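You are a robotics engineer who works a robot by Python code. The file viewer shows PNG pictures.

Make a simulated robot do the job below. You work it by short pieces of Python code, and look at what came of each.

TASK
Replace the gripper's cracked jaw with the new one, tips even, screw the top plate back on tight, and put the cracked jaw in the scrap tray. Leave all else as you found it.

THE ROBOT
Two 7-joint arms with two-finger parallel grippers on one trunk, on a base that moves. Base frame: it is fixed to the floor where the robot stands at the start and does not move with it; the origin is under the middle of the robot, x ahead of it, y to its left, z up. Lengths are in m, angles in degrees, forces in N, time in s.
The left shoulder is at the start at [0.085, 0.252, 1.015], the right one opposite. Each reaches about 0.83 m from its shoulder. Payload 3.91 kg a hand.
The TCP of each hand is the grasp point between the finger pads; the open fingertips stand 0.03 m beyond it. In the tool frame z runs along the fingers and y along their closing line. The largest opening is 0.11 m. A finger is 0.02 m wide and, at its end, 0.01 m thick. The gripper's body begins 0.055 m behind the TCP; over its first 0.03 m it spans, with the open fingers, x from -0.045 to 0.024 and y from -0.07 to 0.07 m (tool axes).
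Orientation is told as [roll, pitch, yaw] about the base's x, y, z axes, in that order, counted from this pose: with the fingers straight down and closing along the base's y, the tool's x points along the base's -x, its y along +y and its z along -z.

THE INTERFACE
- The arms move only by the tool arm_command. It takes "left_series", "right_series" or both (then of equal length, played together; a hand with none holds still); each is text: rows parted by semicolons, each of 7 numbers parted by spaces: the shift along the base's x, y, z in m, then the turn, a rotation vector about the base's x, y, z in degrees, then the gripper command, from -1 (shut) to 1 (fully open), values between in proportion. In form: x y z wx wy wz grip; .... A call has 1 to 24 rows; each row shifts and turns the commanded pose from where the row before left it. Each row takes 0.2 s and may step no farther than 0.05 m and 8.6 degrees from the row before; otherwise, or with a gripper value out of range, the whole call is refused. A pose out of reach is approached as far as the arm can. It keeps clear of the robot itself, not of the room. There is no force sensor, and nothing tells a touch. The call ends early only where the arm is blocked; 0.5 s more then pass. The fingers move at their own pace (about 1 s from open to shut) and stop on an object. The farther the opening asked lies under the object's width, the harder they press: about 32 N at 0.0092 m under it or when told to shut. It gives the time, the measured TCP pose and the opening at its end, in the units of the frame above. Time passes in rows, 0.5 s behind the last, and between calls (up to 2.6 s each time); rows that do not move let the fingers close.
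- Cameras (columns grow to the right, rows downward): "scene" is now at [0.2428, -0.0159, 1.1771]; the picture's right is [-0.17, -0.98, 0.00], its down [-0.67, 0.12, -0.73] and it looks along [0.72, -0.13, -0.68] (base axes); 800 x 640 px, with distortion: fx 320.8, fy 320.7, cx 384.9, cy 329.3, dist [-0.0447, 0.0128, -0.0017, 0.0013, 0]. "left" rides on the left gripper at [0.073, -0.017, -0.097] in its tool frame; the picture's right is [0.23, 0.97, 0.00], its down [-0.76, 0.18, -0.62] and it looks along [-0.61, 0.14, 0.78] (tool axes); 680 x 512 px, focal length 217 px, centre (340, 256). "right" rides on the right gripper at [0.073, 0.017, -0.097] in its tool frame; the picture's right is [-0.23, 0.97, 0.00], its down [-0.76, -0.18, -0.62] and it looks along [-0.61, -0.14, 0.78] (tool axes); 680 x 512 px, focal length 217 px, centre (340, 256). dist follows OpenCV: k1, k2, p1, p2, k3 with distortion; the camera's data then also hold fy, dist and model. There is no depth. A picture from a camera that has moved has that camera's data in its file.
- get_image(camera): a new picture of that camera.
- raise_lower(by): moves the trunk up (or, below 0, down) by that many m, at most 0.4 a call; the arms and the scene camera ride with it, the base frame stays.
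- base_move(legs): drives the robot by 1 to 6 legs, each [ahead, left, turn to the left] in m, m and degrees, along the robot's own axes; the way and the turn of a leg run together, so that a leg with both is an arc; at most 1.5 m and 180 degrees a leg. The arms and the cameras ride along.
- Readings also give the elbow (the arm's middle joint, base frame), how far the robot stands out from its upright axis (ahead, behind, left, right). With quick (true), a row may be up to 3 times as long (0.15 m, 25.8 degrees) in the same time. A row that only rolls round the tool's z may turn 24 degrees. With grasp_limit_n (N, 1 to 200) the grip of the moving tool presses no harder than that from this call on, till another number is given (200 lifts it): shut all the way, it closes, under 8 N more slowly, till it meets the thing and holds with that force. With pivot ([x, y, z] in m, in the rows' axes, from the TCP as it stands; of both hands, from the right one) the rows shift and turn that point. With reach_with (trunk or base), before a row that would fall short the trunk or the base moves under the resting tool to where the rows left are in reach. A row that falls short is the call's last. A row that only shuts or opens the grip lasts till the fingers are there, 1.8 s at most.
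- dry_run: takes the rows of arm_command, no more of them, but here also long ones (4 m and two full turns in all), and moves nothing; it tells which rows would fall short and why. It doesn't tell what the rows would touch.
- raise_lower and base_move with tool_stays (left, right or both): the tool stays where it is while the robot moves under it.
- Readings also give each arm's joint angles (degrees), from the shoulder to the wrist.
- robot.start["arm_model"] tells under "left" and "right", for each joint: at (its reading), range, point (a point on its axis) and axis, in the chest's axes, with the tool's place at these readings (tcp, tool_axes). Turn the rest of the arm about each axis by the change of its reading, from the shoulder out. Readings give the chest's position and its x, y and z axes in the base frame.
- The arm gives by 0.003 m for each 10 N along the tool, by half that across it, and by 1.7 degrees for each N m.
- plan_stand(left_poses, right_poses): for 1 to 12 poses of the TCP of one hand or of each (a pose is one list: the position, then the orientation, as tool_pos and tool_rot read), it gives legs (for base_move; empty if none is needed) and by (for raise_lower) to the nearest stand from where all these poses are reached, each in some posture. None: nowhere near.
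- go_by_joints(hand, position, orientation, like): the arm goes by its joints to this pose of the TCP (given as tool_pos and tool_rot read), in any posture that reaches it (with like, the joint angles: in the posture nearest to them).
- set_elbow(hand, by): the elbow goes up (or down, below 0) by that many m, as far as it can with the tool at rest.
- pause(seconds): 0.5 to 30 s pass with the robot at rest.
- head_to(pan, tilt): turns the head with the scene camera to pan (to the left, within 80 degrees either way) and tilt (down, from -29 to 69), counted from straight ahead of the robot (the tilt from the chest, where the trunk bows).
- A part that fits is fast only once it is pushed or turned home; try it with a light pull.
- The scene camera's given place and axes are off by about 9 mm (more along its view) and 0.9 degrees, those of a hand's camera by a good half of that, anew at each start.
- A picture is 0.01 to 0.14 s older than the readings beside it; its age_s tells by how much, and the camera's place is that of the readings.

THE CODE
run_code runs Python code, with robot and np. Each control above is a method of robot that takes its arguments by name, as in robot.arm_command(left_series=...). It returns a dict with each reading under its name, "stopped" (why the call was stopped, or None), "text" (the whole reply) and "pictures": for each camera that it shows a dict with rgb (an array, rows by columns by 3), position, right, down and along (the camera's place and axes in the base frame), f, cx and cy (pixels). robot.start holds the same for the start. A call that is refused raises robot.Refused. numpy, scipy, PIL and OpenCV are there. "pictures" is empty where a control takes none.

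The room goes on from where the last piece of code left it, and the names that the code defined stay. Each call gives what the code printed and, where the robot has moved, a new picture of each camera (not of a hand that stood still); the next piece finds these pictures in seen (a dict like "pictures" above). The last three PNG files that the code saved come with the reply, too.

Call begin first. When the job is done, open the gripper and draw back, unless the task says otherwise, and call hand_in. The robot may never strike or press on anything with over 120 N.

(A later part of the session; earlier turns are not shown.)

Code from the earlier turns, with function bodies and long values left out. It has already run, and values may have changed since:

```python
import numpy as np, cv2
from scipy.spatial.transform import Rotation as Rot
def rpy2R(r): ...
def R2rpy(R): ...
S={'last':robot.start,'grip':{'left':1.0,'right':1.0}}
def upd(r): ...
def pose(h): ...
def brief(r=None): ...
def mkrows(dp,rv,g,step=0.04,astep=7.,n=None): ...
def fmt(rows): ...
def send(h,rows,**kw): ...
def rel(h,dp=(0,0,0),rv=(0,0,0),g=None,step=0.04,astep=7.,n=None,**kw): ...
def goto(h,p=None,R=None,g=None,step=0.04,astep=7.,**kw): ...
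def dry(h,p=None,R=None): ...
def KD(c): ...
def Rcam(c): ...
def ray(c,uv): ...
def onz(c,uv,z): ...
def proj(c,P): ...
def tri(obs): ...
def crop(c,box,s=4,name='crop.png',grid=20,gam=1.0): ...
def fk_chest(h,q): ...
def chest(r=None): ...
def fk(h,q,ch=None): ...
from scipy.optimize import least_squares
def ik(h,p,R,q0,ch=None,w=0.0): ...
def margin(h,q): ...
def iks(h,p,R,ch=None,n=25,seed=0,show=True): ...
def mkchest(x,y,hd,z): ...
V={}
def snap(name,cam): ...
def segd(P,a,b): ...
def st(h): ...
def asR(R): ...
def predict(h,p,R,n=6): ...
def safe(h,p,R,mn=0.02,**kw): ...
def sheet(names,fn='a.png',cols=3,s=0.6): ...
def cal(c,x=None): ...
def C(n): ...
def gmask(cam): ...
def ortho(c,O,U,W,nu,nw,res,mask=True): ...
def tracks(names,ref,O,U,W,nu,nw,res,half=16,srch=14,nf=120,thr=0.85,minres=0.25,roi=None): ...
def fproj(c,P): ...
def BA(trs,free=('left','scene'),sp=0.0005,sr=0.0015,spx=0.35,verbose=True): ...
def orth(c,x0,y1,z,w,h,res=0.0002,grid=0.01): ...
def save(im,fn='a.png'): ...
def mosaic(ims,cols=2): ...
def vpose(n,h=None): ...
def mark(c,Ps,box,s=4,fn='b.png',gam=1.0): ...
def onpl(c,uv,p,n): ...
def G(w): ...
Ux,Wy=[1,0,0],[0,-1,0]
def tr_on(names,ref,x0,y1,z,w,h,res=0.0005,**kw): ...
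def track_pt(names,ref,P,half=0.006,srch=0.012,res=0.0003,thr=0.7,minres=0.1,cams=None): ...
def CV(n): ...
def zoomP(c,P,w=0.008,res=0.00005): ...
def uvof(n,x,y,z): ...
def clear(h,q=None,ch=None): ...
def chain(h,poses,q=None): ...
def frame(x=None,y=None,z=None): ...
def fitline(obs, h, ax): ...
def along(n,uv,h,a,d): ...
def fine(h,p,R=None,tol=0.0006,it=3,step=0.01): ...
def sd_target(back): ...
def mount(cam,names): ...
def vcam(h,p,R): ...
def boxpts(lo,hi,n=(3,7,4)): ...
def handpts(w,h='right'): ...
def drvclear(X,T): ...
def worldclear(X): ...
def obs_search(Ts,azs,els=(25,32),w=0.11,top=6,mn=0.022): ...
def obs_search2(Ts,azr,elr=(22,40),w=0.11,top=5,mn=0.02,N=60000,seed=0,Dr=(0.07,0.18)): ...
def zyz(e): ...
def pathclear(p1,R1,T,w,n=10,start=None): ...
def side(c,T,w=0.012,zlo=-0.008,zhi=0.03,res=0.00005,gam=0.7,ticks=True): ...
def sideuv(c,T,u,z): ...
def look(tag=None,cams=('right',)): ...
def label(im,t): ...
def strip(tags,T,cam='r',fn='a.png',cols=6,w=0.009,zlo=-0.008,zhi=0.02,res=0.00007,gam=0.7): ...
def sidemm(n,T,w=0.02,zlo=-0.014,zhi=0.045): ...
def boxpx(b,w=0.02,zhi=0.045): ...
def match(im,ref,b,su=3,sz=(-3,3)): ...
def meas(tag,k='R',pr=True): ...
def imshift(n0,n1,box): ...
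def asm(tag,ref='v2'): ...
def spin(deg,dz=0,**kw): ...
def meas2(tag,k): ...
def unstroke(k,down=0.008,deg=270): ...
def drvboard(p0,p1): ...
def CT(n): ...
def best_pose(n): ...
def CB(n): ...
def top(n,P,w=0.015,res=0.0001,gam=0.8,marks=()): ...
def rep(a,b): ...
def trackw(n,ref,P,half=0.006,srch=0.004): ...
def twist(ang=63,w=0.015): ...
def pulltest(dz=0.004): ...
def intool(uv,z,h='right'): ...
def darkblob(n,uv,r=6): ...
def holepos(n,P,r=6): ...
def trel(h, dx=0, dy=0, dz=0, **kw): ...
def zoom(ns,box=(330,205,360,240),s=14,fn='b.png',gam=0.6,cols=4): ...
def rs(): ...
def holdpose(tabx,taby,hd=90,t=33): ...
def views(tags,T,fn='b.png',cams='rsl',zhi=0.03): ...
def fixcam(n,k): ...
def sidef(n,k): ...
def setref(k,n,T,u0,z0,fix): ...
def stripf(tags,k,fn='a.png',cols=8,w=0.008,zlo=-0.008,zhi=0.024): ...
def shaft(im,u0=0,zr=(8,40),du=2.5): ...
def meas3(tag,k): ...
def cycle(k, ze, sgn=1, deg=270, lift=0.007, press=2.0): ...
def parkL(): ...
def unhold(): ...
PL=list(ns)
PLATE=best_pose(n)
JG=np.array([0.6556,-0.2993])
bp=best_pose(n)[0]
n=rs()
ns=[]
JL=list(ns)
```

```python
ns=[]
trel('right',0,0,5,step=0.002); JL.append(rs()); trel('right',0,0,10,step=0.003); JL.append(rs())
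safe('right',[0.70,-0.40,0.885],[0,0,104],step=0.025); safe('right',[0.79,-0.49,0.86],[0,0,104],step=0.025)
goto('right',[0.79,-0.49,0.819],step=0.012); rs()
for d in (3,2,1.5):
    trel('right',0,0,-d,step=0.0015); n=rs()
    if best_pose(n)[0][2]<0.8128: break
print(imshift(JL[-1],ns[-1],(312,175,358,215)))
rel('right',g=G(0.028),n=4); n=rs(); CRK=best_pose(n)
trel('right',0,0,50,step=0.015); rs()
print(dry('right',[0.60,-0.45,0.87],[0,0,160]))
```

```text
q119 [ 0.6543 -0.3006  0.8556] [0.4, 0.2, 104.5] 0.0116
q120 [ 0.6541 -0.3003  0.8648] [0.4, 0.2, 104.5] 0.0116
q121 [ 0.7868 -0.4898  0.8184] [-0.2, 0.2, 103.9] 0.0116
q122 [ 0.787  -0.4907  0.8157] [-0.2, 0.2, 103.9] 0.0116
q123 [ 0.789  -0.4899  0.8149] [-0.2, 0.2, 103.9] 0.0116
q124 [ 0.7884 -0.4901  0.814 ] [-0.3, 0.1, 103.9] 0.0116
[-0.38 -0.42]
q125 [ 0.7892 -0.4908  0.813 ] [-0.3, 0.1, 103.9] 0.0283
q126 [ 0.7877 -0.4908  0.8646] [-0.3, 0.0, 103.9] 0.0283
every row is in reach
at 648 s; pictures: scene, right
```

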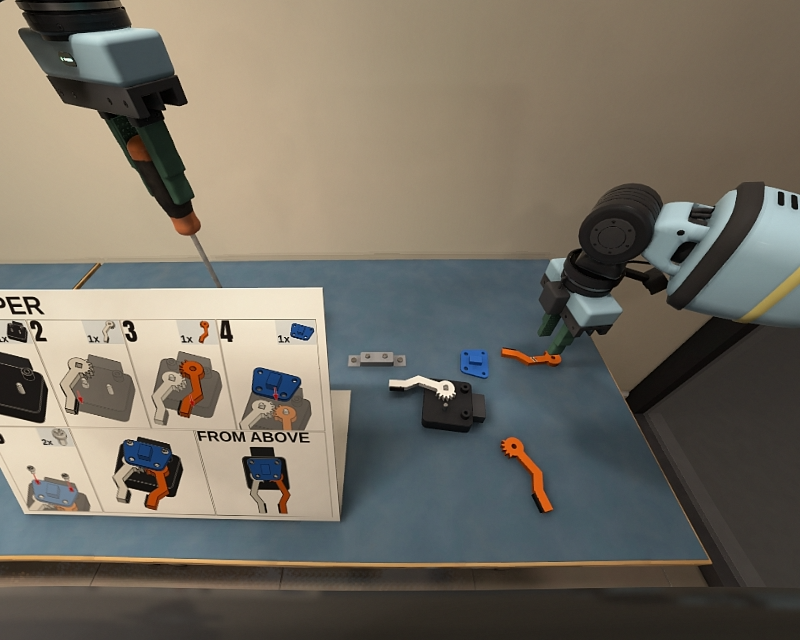

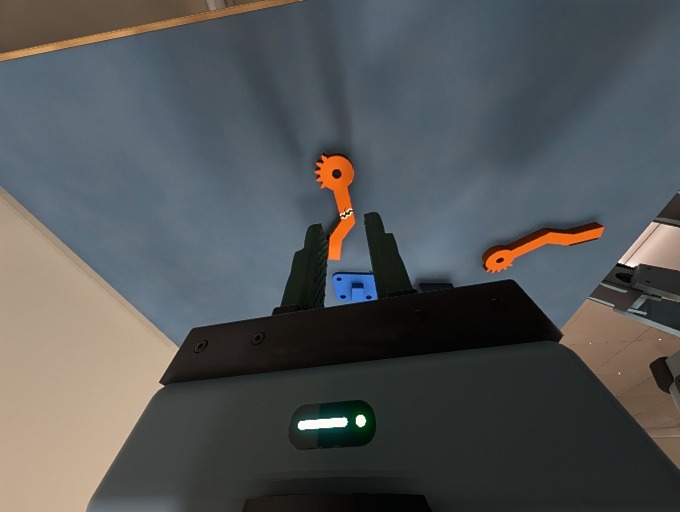

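```python
ns=[]
safe('right',[0.68,-0.47,0.88],[0,0,160]); safe('right',[0.602,-0.448,0.86],[0,0,220]); st('right')
goto('right',[0.602,-0.448,0.835],step=0.012); n=rs()
def ttop(n,z,xr=(-0.045,0.05),yr=(-0.03,0.03),res=0.000125,gam=0.8):
    # picture on the tool-frame plane z; up = tool +x, right = tool +y
    nu=int(round((yr[1]-yr[0])/res))+1; nw=int(round((xr[1]-xr[0])/res))+1
    im=(255*(ortho(CT(n),[xr[1],yr[0],z],[0,1,0],[-1,0,0],nu,nw,res,mask=False)[0]/255.)**gam).astype(np.uint8)
    for k in range(int(round(yr[0]*1000)),int(yr[1]*1000)+1):
        X=int(round((k/1000-yr[0])/res)); cv2.line(im,(X,nw-1),(X,nw-(10 if k%5==0 else 4)),(255,255,0),1)
        if k%10==0: cv2.putText(im,str(k),(X-6,nw-13),0,0.35,(255,255,0),1)
    for k in range(int(round(xr[0]*1000)),int(xr[1]*1000)+1):
        Y=int(round((xr[1]-k/1000)/res)); cv2.line(im,(0,Y),(10 if k%5==0 else 4,Y),(255,255,0),1)
        if k%10==0: cv2.putText(im,str(k),(12,Y+3),0,0.35,(255,255,0),1)
    X=int(round(-yr[0]/res)); im[::4,X]=(255,0,255)
    return label(im,n)
zj=best_pose(n)[0][2]-0.7885
save(mosaic([ttop(JL[-1],0.0245),ttop(n,zj)]))
```

```text
right [0.6023, -0.4479, 0.8588] [0.2, -0.1, -139.9] 0.0283 q [116.7, 51.9, -93.9, 136.4, 83.4, -87.1, -126.8] elb [0.5907, -0.7545, 1.0707] {'up': 0.401, 'fore': 0.201, 'wr': 0.213, 'body': 0.184, 'fing': 0.195, 'cam': 0.209, 'tab': 0.147}
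q127 [ 0.6036 -0.4472  0.8357] [0.2, -0.1, -140.0] 0.0283
at 654 s; pictures: scene, right, a.png
```

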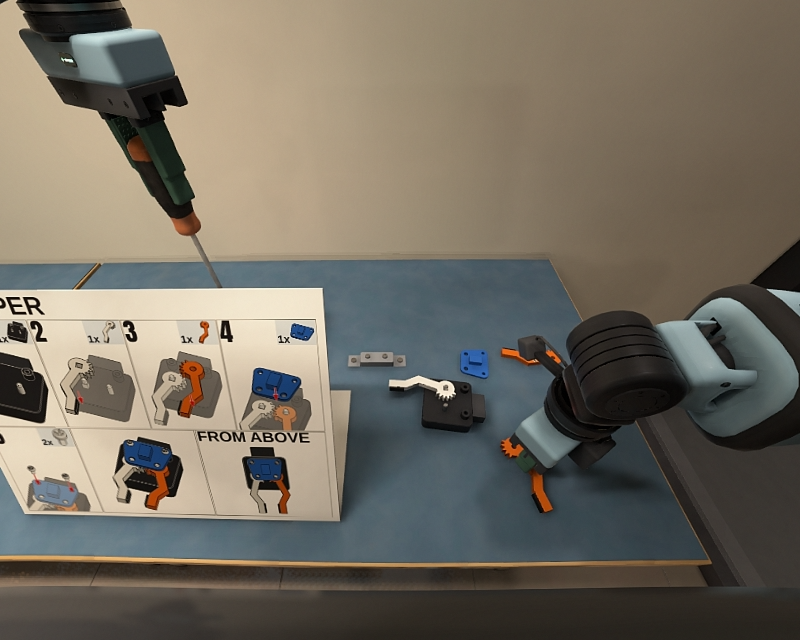

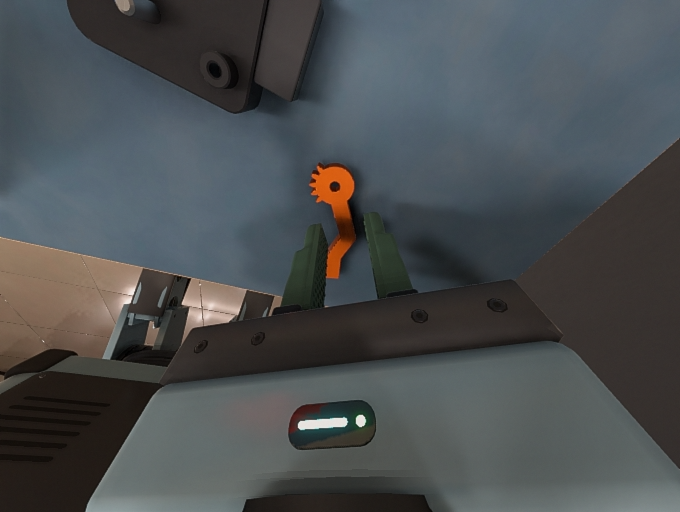

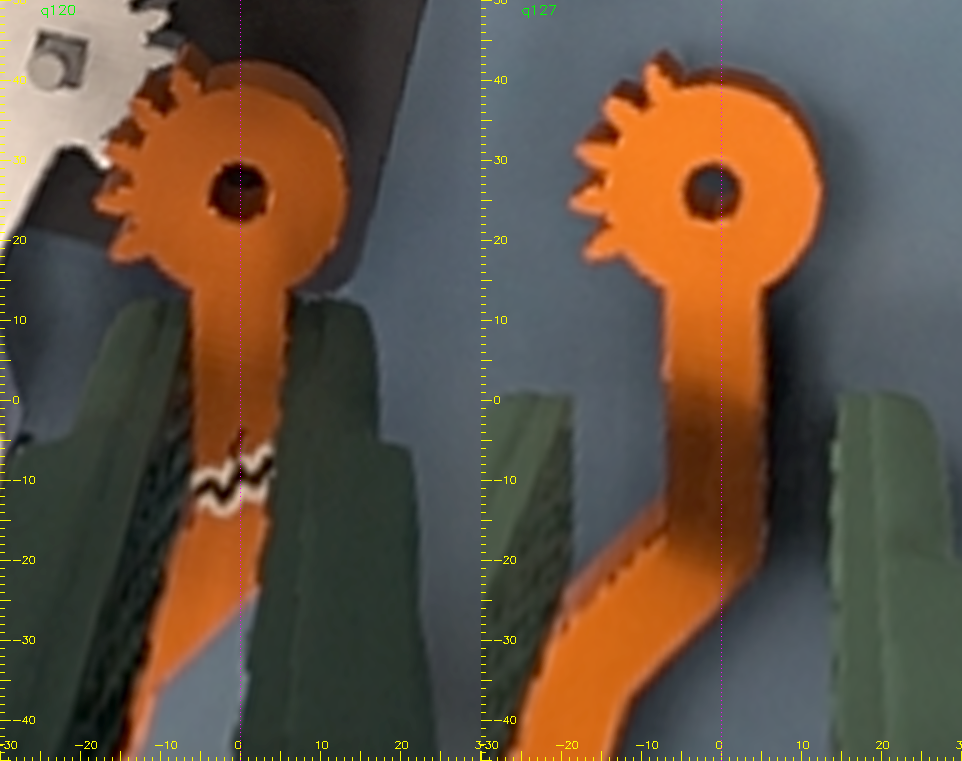

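```python
bp=best_pose(ns[-1])[0]; ns=[]
trel('right',0,-0.9,(0.8132-bp[2])*1000,step=0.005); rs()
rel('right',g=-1,n=1,grasp_limit_n=20); rel('right',n=2); rs()
trel('right',0,0,20,step=0.005); rs()
safe('right',[0.61,-0.44,0.875],[0,0,220]); safe('right',[0.63,-0.39,0.875],[0,0,160]); safe('right',[0.6545,-0.3003,0.868],[0.4,0.2,104.5],step=0.025); n=rs(); st('right')
print(imshift(JL[-1],n,(312,175,358,215)))
save(mosaic([ttop(JL[-1],0.0245,yr=(-0.05,0.025)),ttop(n,0.0245,yr=(-0.05,0.025))]))
```

```text
q128 [ 0.6033 -0.4469  0.8136] [0.2, -0.1, -139.9] 0.0283
q129 [ 0.6034 -0.4467  0.8133] [0.2, -0.1, -139.9] 0.0115
q130 [ 0.6025 -0.447   0.8336] [0.2, -0.1, -139.9] 0.0115
q131 [ 0.6538 -0.3005  0.8713] [0.4, 0.1, 104.7] 0.0114
right [0.6539, -0.301, 0.8709] [0.4, 0.1, 104.7] 0.0114 q [116.7, 24.0, -90.1, 111.6, 86.3, -89.9, -8.6] elb [0.6573, -0.6075, 1.0636] {'up': 0.353, 'fore': 0.053, 'wr': 0.071, 'body': 0.078, 'fing': 0.116, 'cam': 0.169, 'tab': 0.157}
[ 0.08 -0.71]
at 664 s; pictures: scene, right, a.png
```

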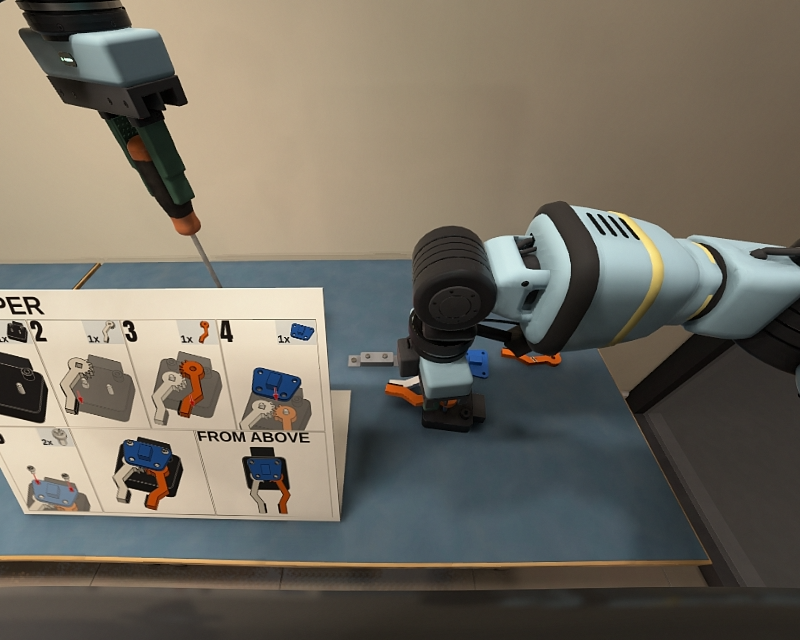

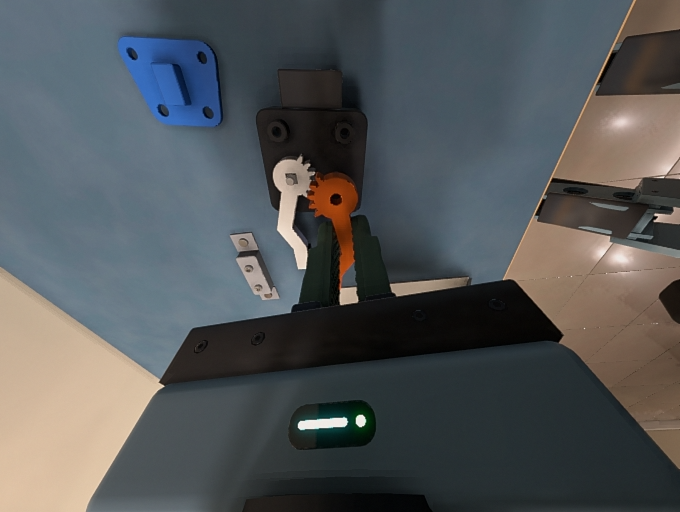

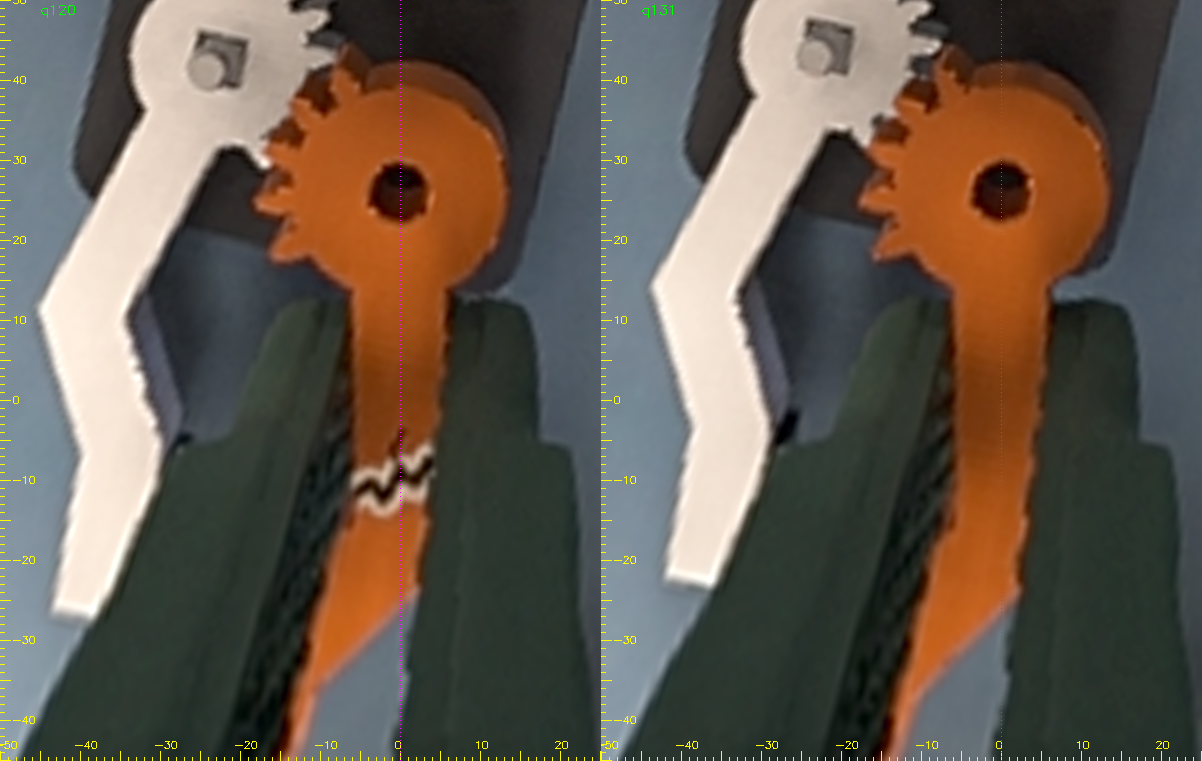

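```python
def locate(n,ref,feats,half=0.007,srch=0.005,pr=True,guess=None):
    pr0,Rr=best_pose(ref); cr=CB(ref); p,R=best_pose(n)
    if guess is not None: p=p+guess
    P=np.array([onz(cr,uv,z) for uv,z in feats])
    for it in range(2):
        c=vcam('right',p,R); c['rgb']=V[n]['rgb']; ob=[]
        for Q in P:
            res=0.0002; hh=int(half/res); ss=int((srch if it==0 else 0.0016)/res); N=2*(hh+ss)+1; O=Q+[-(hh+ss)*res,(hh+ss)*res,0]
            f=lambda cc: cv2.GaussianBlur(np.sqrt(ortho(cc,O,Ux,Wy,N,N,res)[0].astype(np.float32)),(0,0),1.5)
            r=cv2.matchTemplate(f(c),f(cr)[ss:-ss,ss:-ss],cv2.TM_CCOEFF_NORMED); j,i=np.unravel_index(r.argmax(),r.shape)
            if min(i,j)==0 or max(i,j)==2*ss or r.max()<0.6: ob.append(None); continue
            dx=(r[j,i-1]-r[j,i+1])/(2*(r[j,i-1]-2*r[j,i]+r[j,i+1])); dy=(r[j-1,i]-r[j+1,i])/(2*(r[j-1,i]-2*r[j,i]+r[j+1,i]))
            ob.append(fproj(c,Q+[(i-ss+dx)*res,-(j-ss+dy)*res,0])[0])
        k=[i for i,o in enumerate(ob) if o is not None]; U=np.array([ob[i] for i in k]); z0=best_pose(n)[0][2]
        def g(x): return np.r_[(fproj(vcam('right',p+x[:3]/1000,Rot.from_euler('z',x[3],degrees=True).as_matrix()@R),P[k])-U).ravel()/0.25,(p[2]*1000+x[2]-z0*1000)/0.7]
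        s=least_squares(g,np.zeros(4),loss='soft_l1'); p=p+s.x[:3]/1000; R=Rot.from_euler('z',s.x[3],degrees=True).as_matrix()@R
    d=(p-pr0)*1000; dr=np.degrees(Rot.from_matrix(R@Rr.T).as_rotvec())
    if pr: print(n,'offset mm',d.round(2),'rot',dr.round(2),'n',len(k),'rms px',(np.sqrt((s.fun[:-1]**2).mean())*0.25).round(2))
    return d,dr
FJ=[((263.5,142),0.814),((347,144),0.814),((281,198),0.8125),((265,183),0.812),((270,253),0.812),((265,67),0.80),((343,67),0.80),((241,118),0.803),((371,121),0.803)]
for n in JL[2:]+[ns[-1]]: d,dr=locate(n,'q114',FJ)
ns=[]
rel('right',[-d[0]/1000,-d[1]/1000,(19-d[2])/1000],[0,0,-dr[2]],step=0.005); n=rs(); d,dr=locate(n,'q114',FJ)
```

```text
q115 offset mm [-0.07  0.21  2.19] rot [-0.02 -0.04 -0.01] n 9 rms px 0.11
q116 offset mm [-0.04  0.07  4.9 ] rot [-0.03  0.01  0.31] n 9 rms px 0.19
q117 offset mm [0.11 0.27 9.93] rot [-0.06 -0.01 -0.38] n 9 rms px 0.14
q118 offset mm [ 0.03  0.52 14.87] rot [ 0.01 -0.09 -0.29] n 9 rms px 0.14
q119 offset mm [ 0.21  0.41 19.17] rot [-0.07  0.02 -0.26] n 9 rms px 0.19
q120 offset mm [-0.04  0.31 28.65] rot [-0.06 -0.01 -0.35] n 9 rms px 0.17
q131 offset mm [-0.75  0.31 34.77] rot [ 0.04  0.09 -0.18] n 9 rms px 0.2
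q132 [ 0.6549 -0.3008  0.8541] [0.4, 0.2, 104.7] 0.0114
q132 offset mm [ 0.2  -0.18 17.97] rot [-0.04  0.03 -0.13] n 9 rms px 0.12
at 665 s; pictures: scene, right
```

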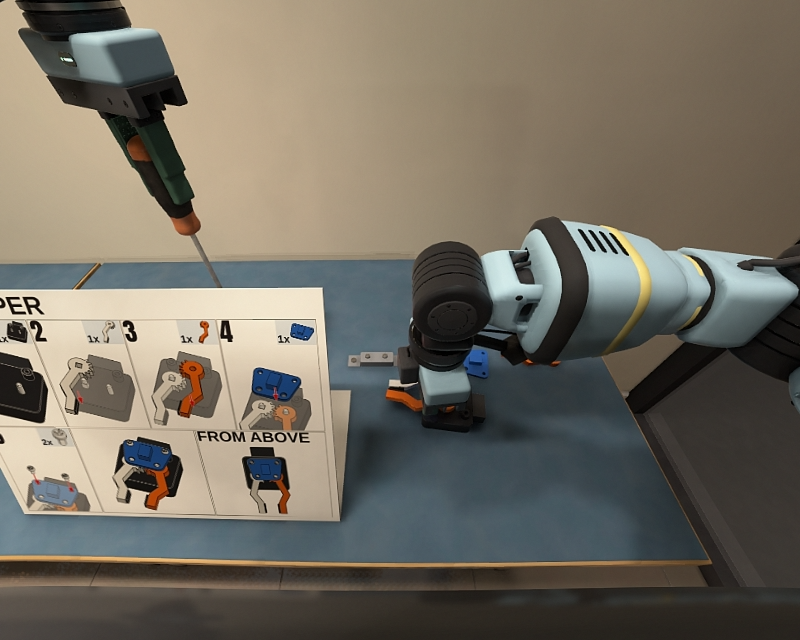

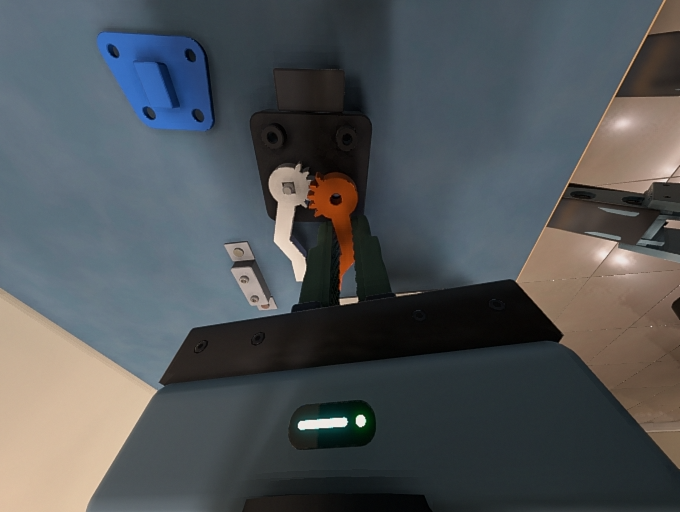

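```python
nj0=ns[-1]
def descend(ref,feats,d,tgt,zend,inref,inbox,step=2.0,gain=0.7,maxn=14):
    stall=0
    for i in range(maxn):
        dz=min(step,d[2]-zend+0.3); c=np.clip((np.array(tgt)-d[:2])*gain,-0.8,0.8)
        rel('right',[c[0]/1000,c[1]/1000,-dz/1000]); n=rs(); d2,dr=locate(n,ref,feats); sh=imshift(inref,n,inbox); print('     in hand',sh)
        stall=stall+1 if d[2]-d2[2]<0.3*dz else 0; d=d2
        if sh is None or np.abs(sh).max()>0.7: print('part moved in hand'); break
        if stall>=2: print('stalled'); break
        if d[2]<=zend+0.2: break
    return d
d=descend('q114',FJ,d,(0.0,0.45),9.5,nj0,(338,172,360,215))
zoom(ns[-3:],box=(255,150,385,260),s=4,cols=3,gam=0.7)
```

```text
q133 [ 0.6543 -0.3007  0.8538] [0.4, 0.2, 104.7] 0.0114
q133 offset mm [ 0.2  -0.19 16.8 ] rot [-0.06  0.03 -0.18] n 9 rms px 0.12
     in hand [-0.05  0.06]
q134 [ 0.6549 -0.2997  0.8511] [0.4, 0.3, 104.7] 0.0114
q134 offset mm [-0.06  0.57 15.06] rot [-0.17  0.04 -0.13] n 9 rms px 0.16
     in hand [0.06 0.03]
q135 [ 0.654  -0.3011  0.8499] [0.4, 0.2, 104.7] 0.0114
q135 offset mm [-0.13 -0.18 12.67] rot [-0.04  0.06  0.11] n 9 rms px 0.17
     in hand [0.03 0.07]
q136 [ 0.6554 -0.2996  0.8475] [0.4, 0.2, 104.7] 0.0114
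q136 offset mm [ 0.16 -0.41 10.39] rot [-0.    0.06  0.41] n 9 rms px 0.19
     in hand [0.04 0.16]
q137 [ 0.6544 -0.2989  0.8461] [0.3, 0.2, 104.7] 0.0114
q137 offset mm [-0.69 -0.29  8.87] rot [-0.05 -0.07  0.93] n 9 rms px 0.17
     in hand [0.14 0.17]
at 667 s; pictures: scene, right, b.png
```

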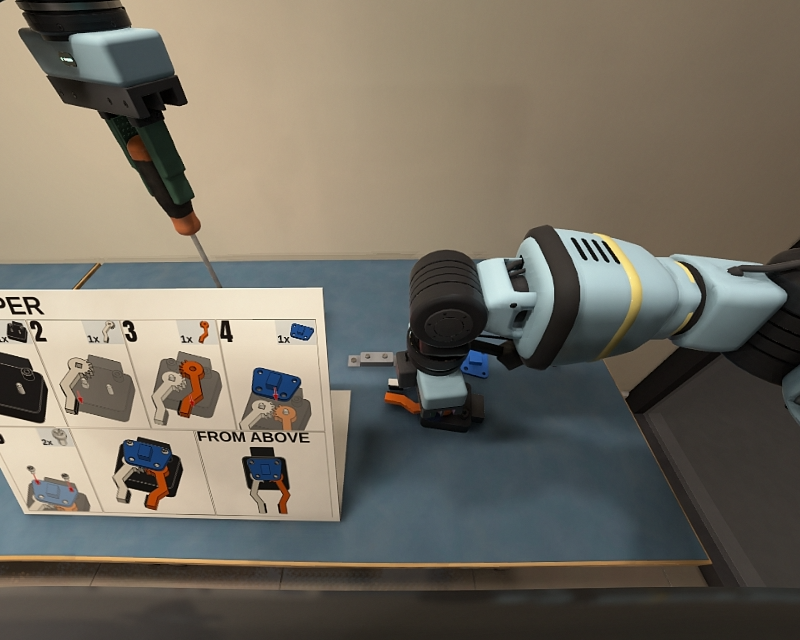

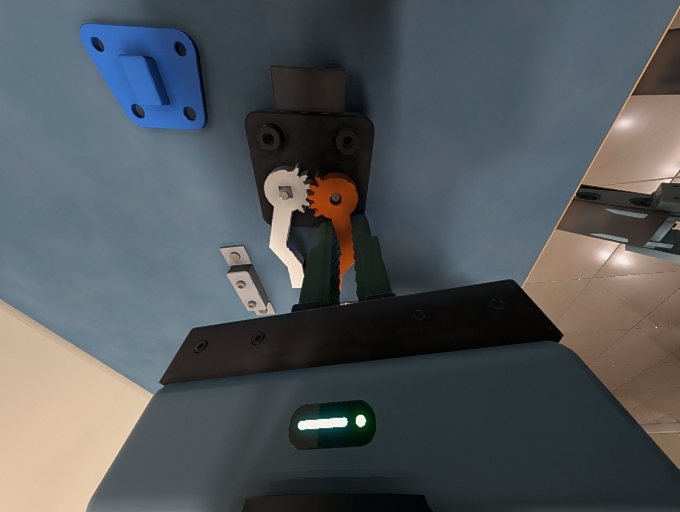

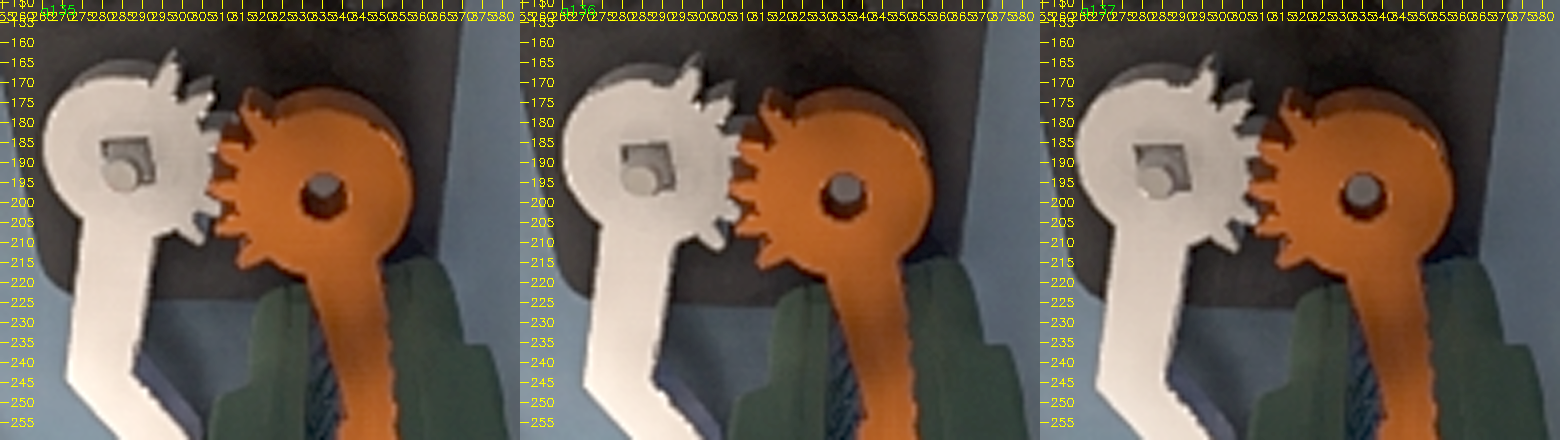

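```python
R=pose('right')[1]; pv=[float(x) for x in R@np.array([0.026,0,0.025])]
rel('right',[0,-0.0003,0],[0,0,-0.9],pivot=pv); n=rs(); d,dr=locate(n,'q114',FJ)
d=descend('q114',FJ,d,(0,0),0.6,nj0,(338,172,360,215),gain=0.0,step=1.5)
zoom(ns[-2:]+['q114'],box=(255,150,385,260),s=4,cols=3,gam=0.7)
```

```text
q138 [ 0.6551 -0.2991  0.8451] [0.4, 0.2, 104.1] 0.0114
q138 offset mm [-0.47 -0.26  8.72] rot [-0.11 -0.03  0.37] n 9 rms px 0.14
q139 [ 0.6547 -0.2984  0.8436] [0.4, 0.2, 104.0] 0.0114
q139 offset mm [-0.21 -0.25  6.6 ] rot [-0.04  0.02  0.14] n 9 rms px 0.13
     in hand [0.44 0.18]
q140 [ 0.6559 -0.2986  0.8418] [0.4, 0.2, 104.0] 0.0114
q140 offset mm [-0.22 -0.27  5.62] rot [-0.08  0.01  0.17] n 9 rms px 0.15
     in hand [0.52 0.19]
q141 [ 0.6552 -0.2991  0.8413] [0.4, 0.2, 104.0] 0.0114
q141 offset mm [-0.1 -0.2  4.5] rot [-0.06  0.04  0.13] n 9 rms px 0.12
     in hand [0.58 0.16]
q142 [ 0.6553 -0.2985  0.8403] [0.4, 0.2, 104.0] 0.0114
q142 offset mm [-0.03 -0.2   3.37] rot [-0.06  0.04  0.13] n 9 rms px 0.1
     in hand [0.58 0.17]
q143 [ 0.6555 -0.2992  0.8386] [0.4, 0.2, 103.8] 0.0114
q143 offset mm [ 0.04 -0.13  1.08] rot [-0.06  0.07  0.1 ] n 9 rms px 0.08
     in hand [ 0.65 -0.08]
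q144 [ 0.6552 -0.2996  0.837 ] [0.2, 0.2, 103.9] 0.0114
q144 offset mm [-0.06 -0.73  0.28] rot [-0.01 -0.08  0.11] n 9 rms px 0.12
     in hand [ 0.36 -0.21]
at 671 s; pictures: scene, right, b.png
```

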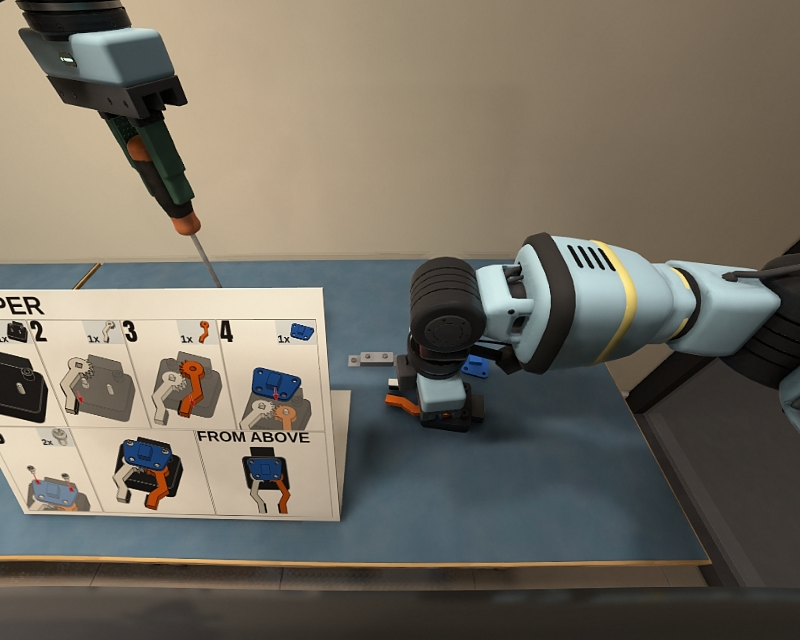

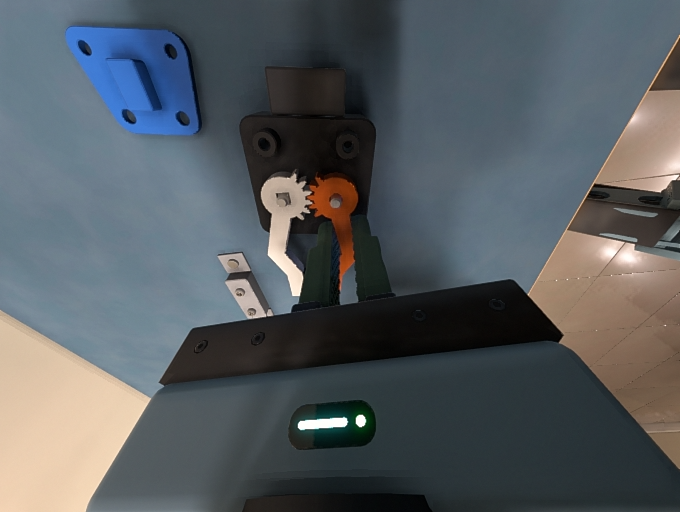

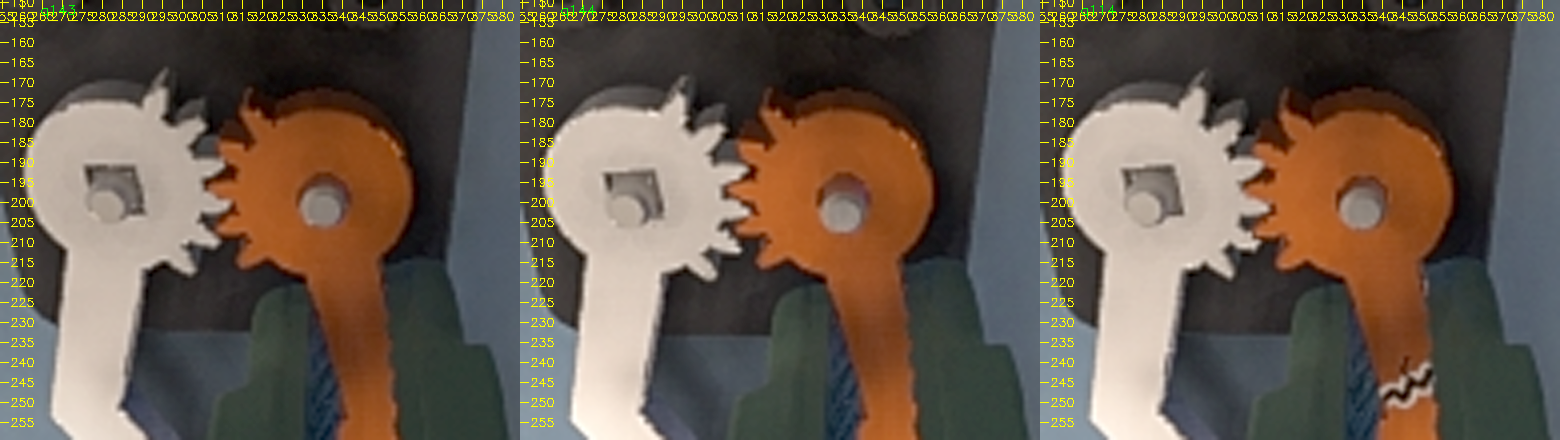

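```python
brief()
import inspect
```

```text
left [0.7188, -0.0011, 1.1199] [-0.1, -0.1, -19.7] open 0.0289 q [146.4, 38.0, -90.4, 84.2, 109.3, -107.1, 21.0] elb [0.479, 0.1662, 1.2089]
right [0.655, -0.3001, 0.8366] [0.2, 0.2, 103.9] open 0.0114 q [113.3, 23.7, -92.3, 110.4, 82.1, -87.6, -8.6] elb [0.6565, -0.6077, 1.044]
stopped: None | t 670.9 | base [0.2196, -0.3091, 8.6] chest [0.2744, -0.2999, 1.097] travel [-0.352, 0.162]
at 671 s; pictures: none, as the robot has not moved
```

```python
n0=rs()
rel('right',[0,0,-0.0005]); n1=rs()
rel('right',g=G(0.024),n=8); n2=rs()
```

```text
q145 [ 0.6552 -0.2996  0.837 ] [0.2, 0.2, 103.9] 0.0114
q146 [ 0.6553 -0.2996  0.837 ] [0.2, 0.2, 103.9] 0.0114
q147 [ 0.6557 -0.3002  0.8375] [0.2, 0.2, 103.9] 0.0243
at 673 s; pictures: scene, right
```

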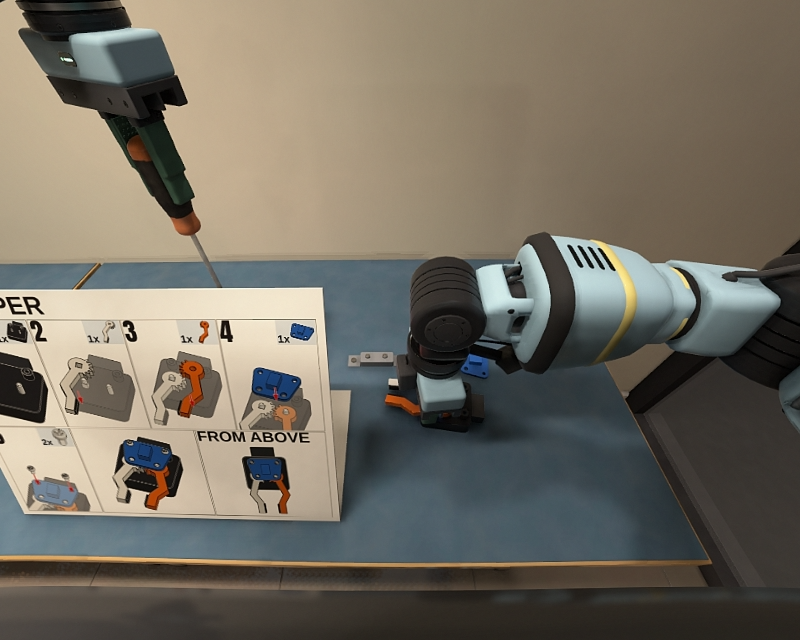

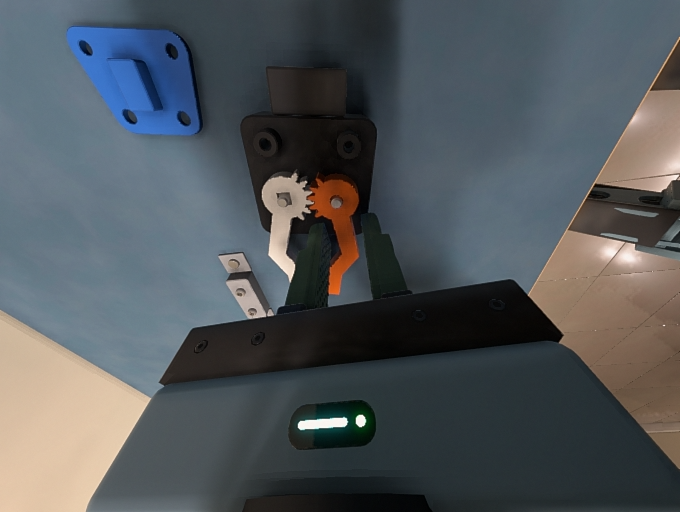

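```python
rel('right',[0,0,0.02],step=0.005); rs()
for k in ['r72','r73']:
    print(k,best_pose(k)[0].round(4),V[k]['rd']['right_tool_rot'],V[k]['rd']['right_opening'])
rel('right',[0,0,0.016],step=0.008)
p,R=best_pose('r72')
safe('right',p,R,g=G(V['r72']['rd']['right_opening'])); rel('right',n=2); n=rs()
save(mosaic([top(k,[0.677,-0.305,0.812],w=0.068,res=0.00017) for k in ['r72',n]],2),'a.png')
```

```text
q148 [ 0.6554 -0.2993  0.8571] [0.2, 0.1, 103.9] 0.0243
r72 [ 0.6748 -0.2732  0.873 ] [-0.2, 0.5, 89.4] 0.0895
r73 [ 0.6759 -0.3298  0.8711] [0.2, -0.5, 88.9] 0.0895
q149 [ 0.676  -0.2731  0.8715] [-0.1, 0.7, 89.4] 0.0894
at 677 s; pictures: scene, right, a.png
```

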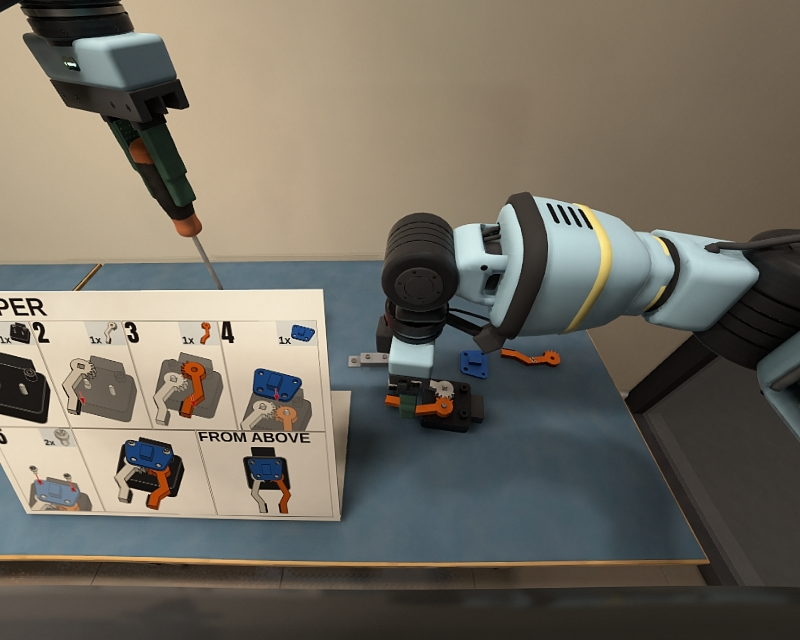

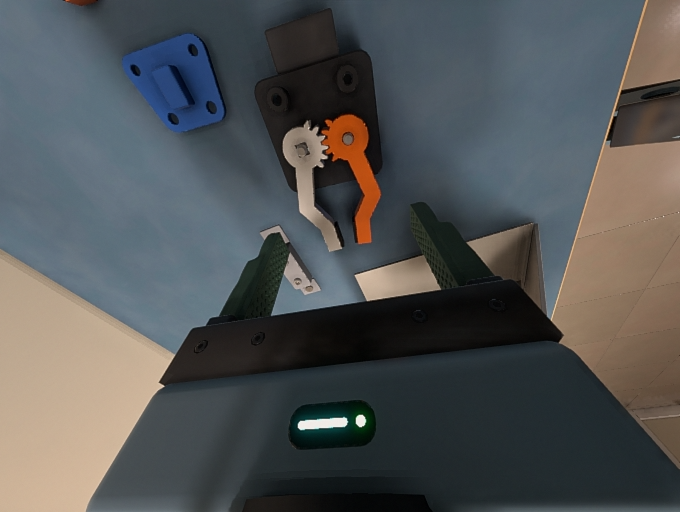

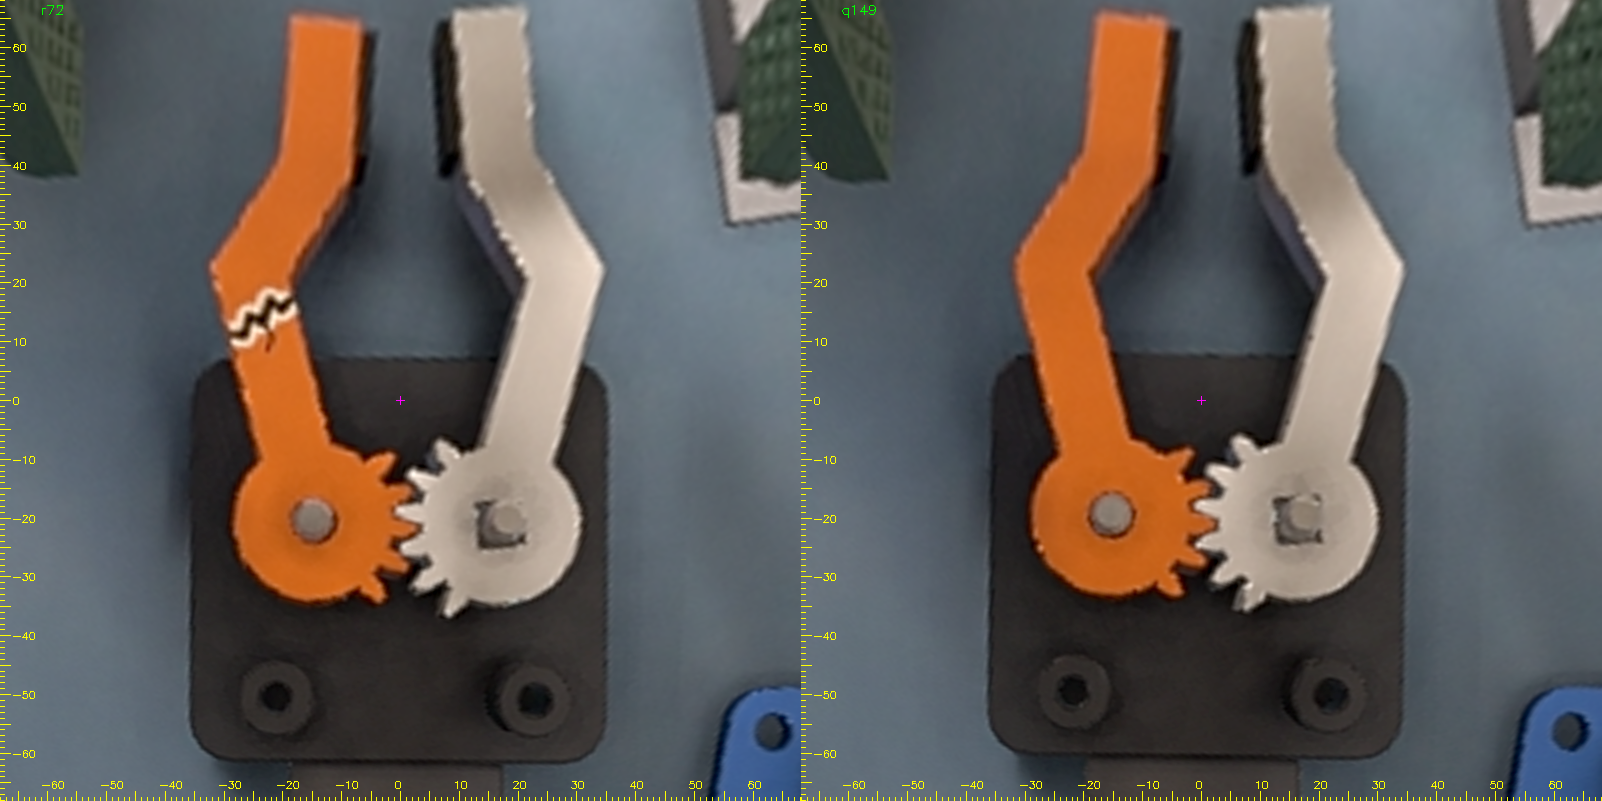

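```python
print(PLATE,PL)
for k in PL: print(k,best_pose(k)[0].round(4),V[k]['rd']['right_tool_rot'],V[k]['rd']['right_opening'])
for k in ['q%d'%i for i in range(103,110)]: print(k,best_pose(k)[0].round(4),V[k]['rd']['right_tool_rot'],V[k]['rd']['right_opening'])
safe('right',[0.7704,-0.379,0.88],[0,0,88.8],g=G(0.026)); rel('right',n=3)
goto('right',[0.7704,-0.379,0.845],[0,0,88.8],step=0.015); n=rs()
zoom(['q98','q102',n],(290,140,420,250),5,gam=0.7,cols=3)
```

```text
(array([ 0.770432  , -0.37901825,  0.81548955]), array([[-1.97294158e-02, -9.99805350e-01,  1.14042188e-04],
       [-9.99801035e-01,  1.97296658e-02,  2.93787616e-03],
       [-2.93955431e-03, -5.60569168e-05, -9.99995678e-01]])) ['q96', 'q97', 'q98', 'q99', 'q100', 'q101', 'q102']
q96 [ 0.6789 -0.338   0.8627] [-0.1, 0.3, 89.0] 0.026
q97 [ 0.6781 -0.3396  0.8513] [-0.1, 0.3, 89.0] 0.026
q98 [ 0.6782 -0.3395  0.8512] [-0.1, 0.3, 89.0] 0.0132
q99 [ 0.6772 -0.3399  0.8547] [-0.1, 0.3, 89.0] 0.0132
q100 [ 0.6773 -0.3384  0.8582] [-0.1, 0.3, 89.0] 0.0132
q101 [ 0.6779 -0.3402  0.8622] [-0.1, 0.3, 89.0] 0.0132
q102 [ 0.6778 -0.34    0.873 ] [-0.1, 0.3, 89.0] 0.0132
q103 [ 0.7699 -0.3786  0.8212] [0.2, -0.3, 88.9] 0.0132
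q104 [ 0.7711 -0.3783  0.817 ] [0.2, -0.3, 88.9] 0.0132
q105 [ 0.771  -0.3789  0.8175] [0.1, -0.3, 88.9] 0.0132
q106 [ 0.7703 -0.379   0.8175] [-0.1, -0.4, 89.0] 0.0132
q107 [ 0.7703 -0.3792  0.8174] [-0.1, -0.4, 89.0] 0.0132
q108 [ 0.7704 -0.379   0.8155] [0.0, -0.2, 88.8] 0.0261
q109 [ 0.7705 -0.3792  0.8455] [0.0, -0.2, 88.8] 0.0261
q150 [ 0.7683 -0.3786  0.8446] [-0.3, -0.1, 88.7] 0.0256
at 680 s; pictures: scene, right, b.png
```

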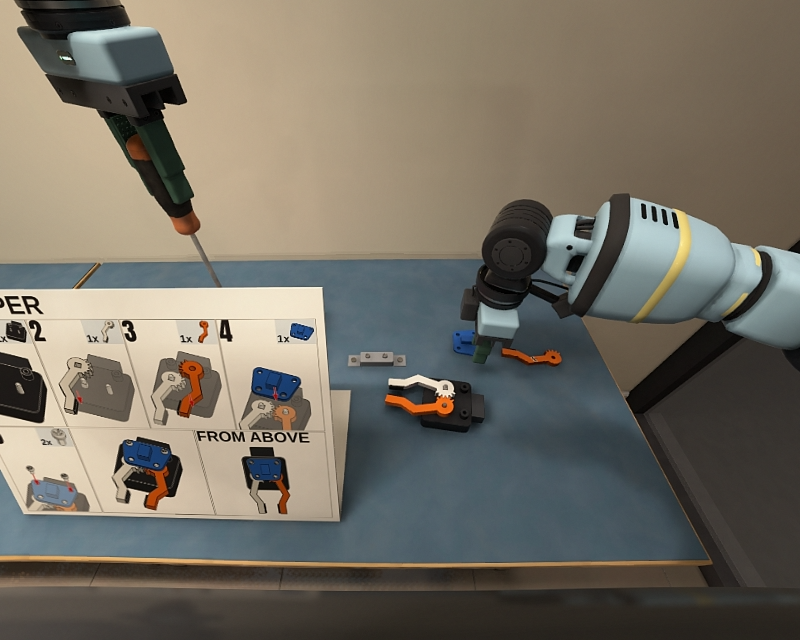

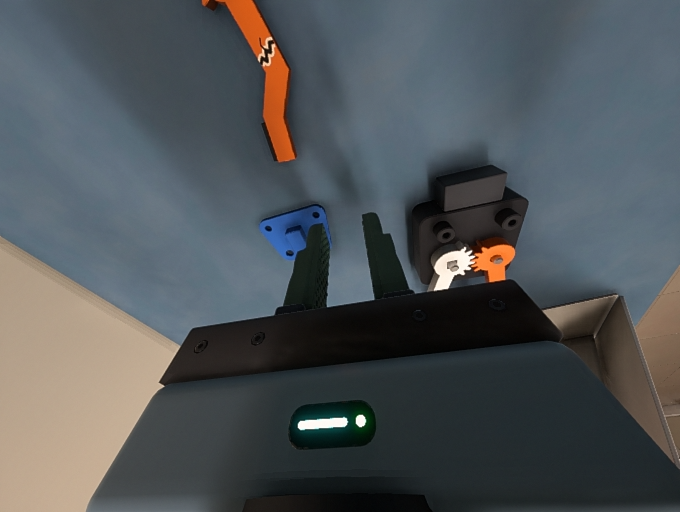

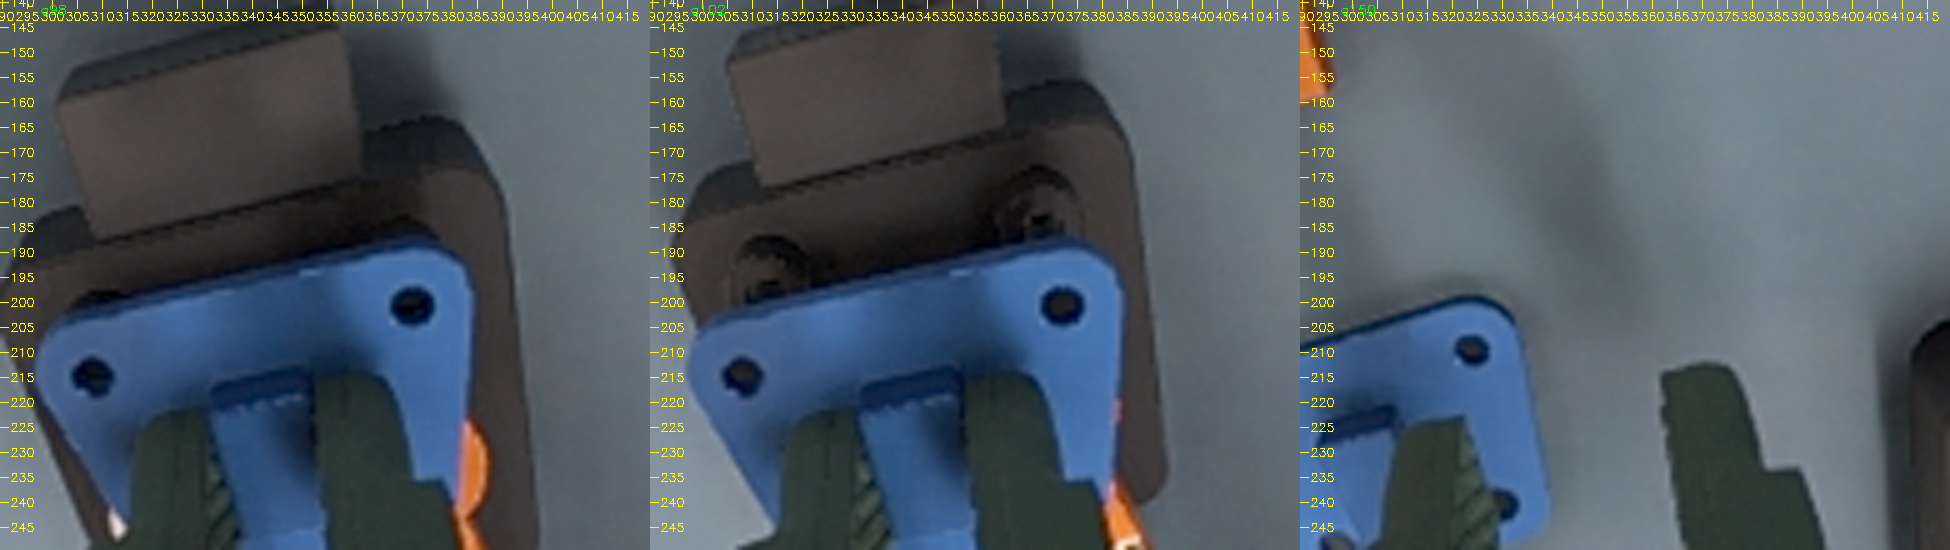

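```python
print(S['last']['text'][:1500])
save(mosaic([top(k,[0.775,-0.38,0.785],w=0.08,res=0.00027) for k in ['q109','q149','q150']],3),'a.png')
```

```text
clock: 680.0
left_tool_pos: [0.719, -0.0011, 1.1198]
left_tool_rot: [-0.1, -0.1, -19.7]
left_opening: 0.0289
left_joint angles: [146.6, 38.0, -90.3, 84.1, 109.3, -107.2, 21.0]
left_elbow: [0.4811, 0.1654, 1.2063]
right_tool_pos: [0.7677, -0.379, 0.8445]
right_tool_rot: [-0.3, -0.1, 88.7]
right_opening: 0.0256
right_joint angles: [113.9, 33.3, -89.5, 96.2, 83.8, -87.2, -17.3]
right_elbow: [0.6415, -0.6608, 1.0525]
right joints allow a turn about the tool's z of: [190.0, -150.0]
trunk travel left (down, up): [-0.352, 0.162]
robot x, y, heading: [0.2196, -0.3091, 8.6]
stands out: [0.592, 0.306, 0.501, 0.475]
chest position: [0.2762, -0.3004, 1.0965]
chest axes: [[0.8504, 0.1249, -0.5111], [-0.1453, 0.9894, 0.0], [0.5057, 0.0743, 0.8595]]
head pan, tilt: [0.0, 49.9]
at 680 s; pictures: a.png
```

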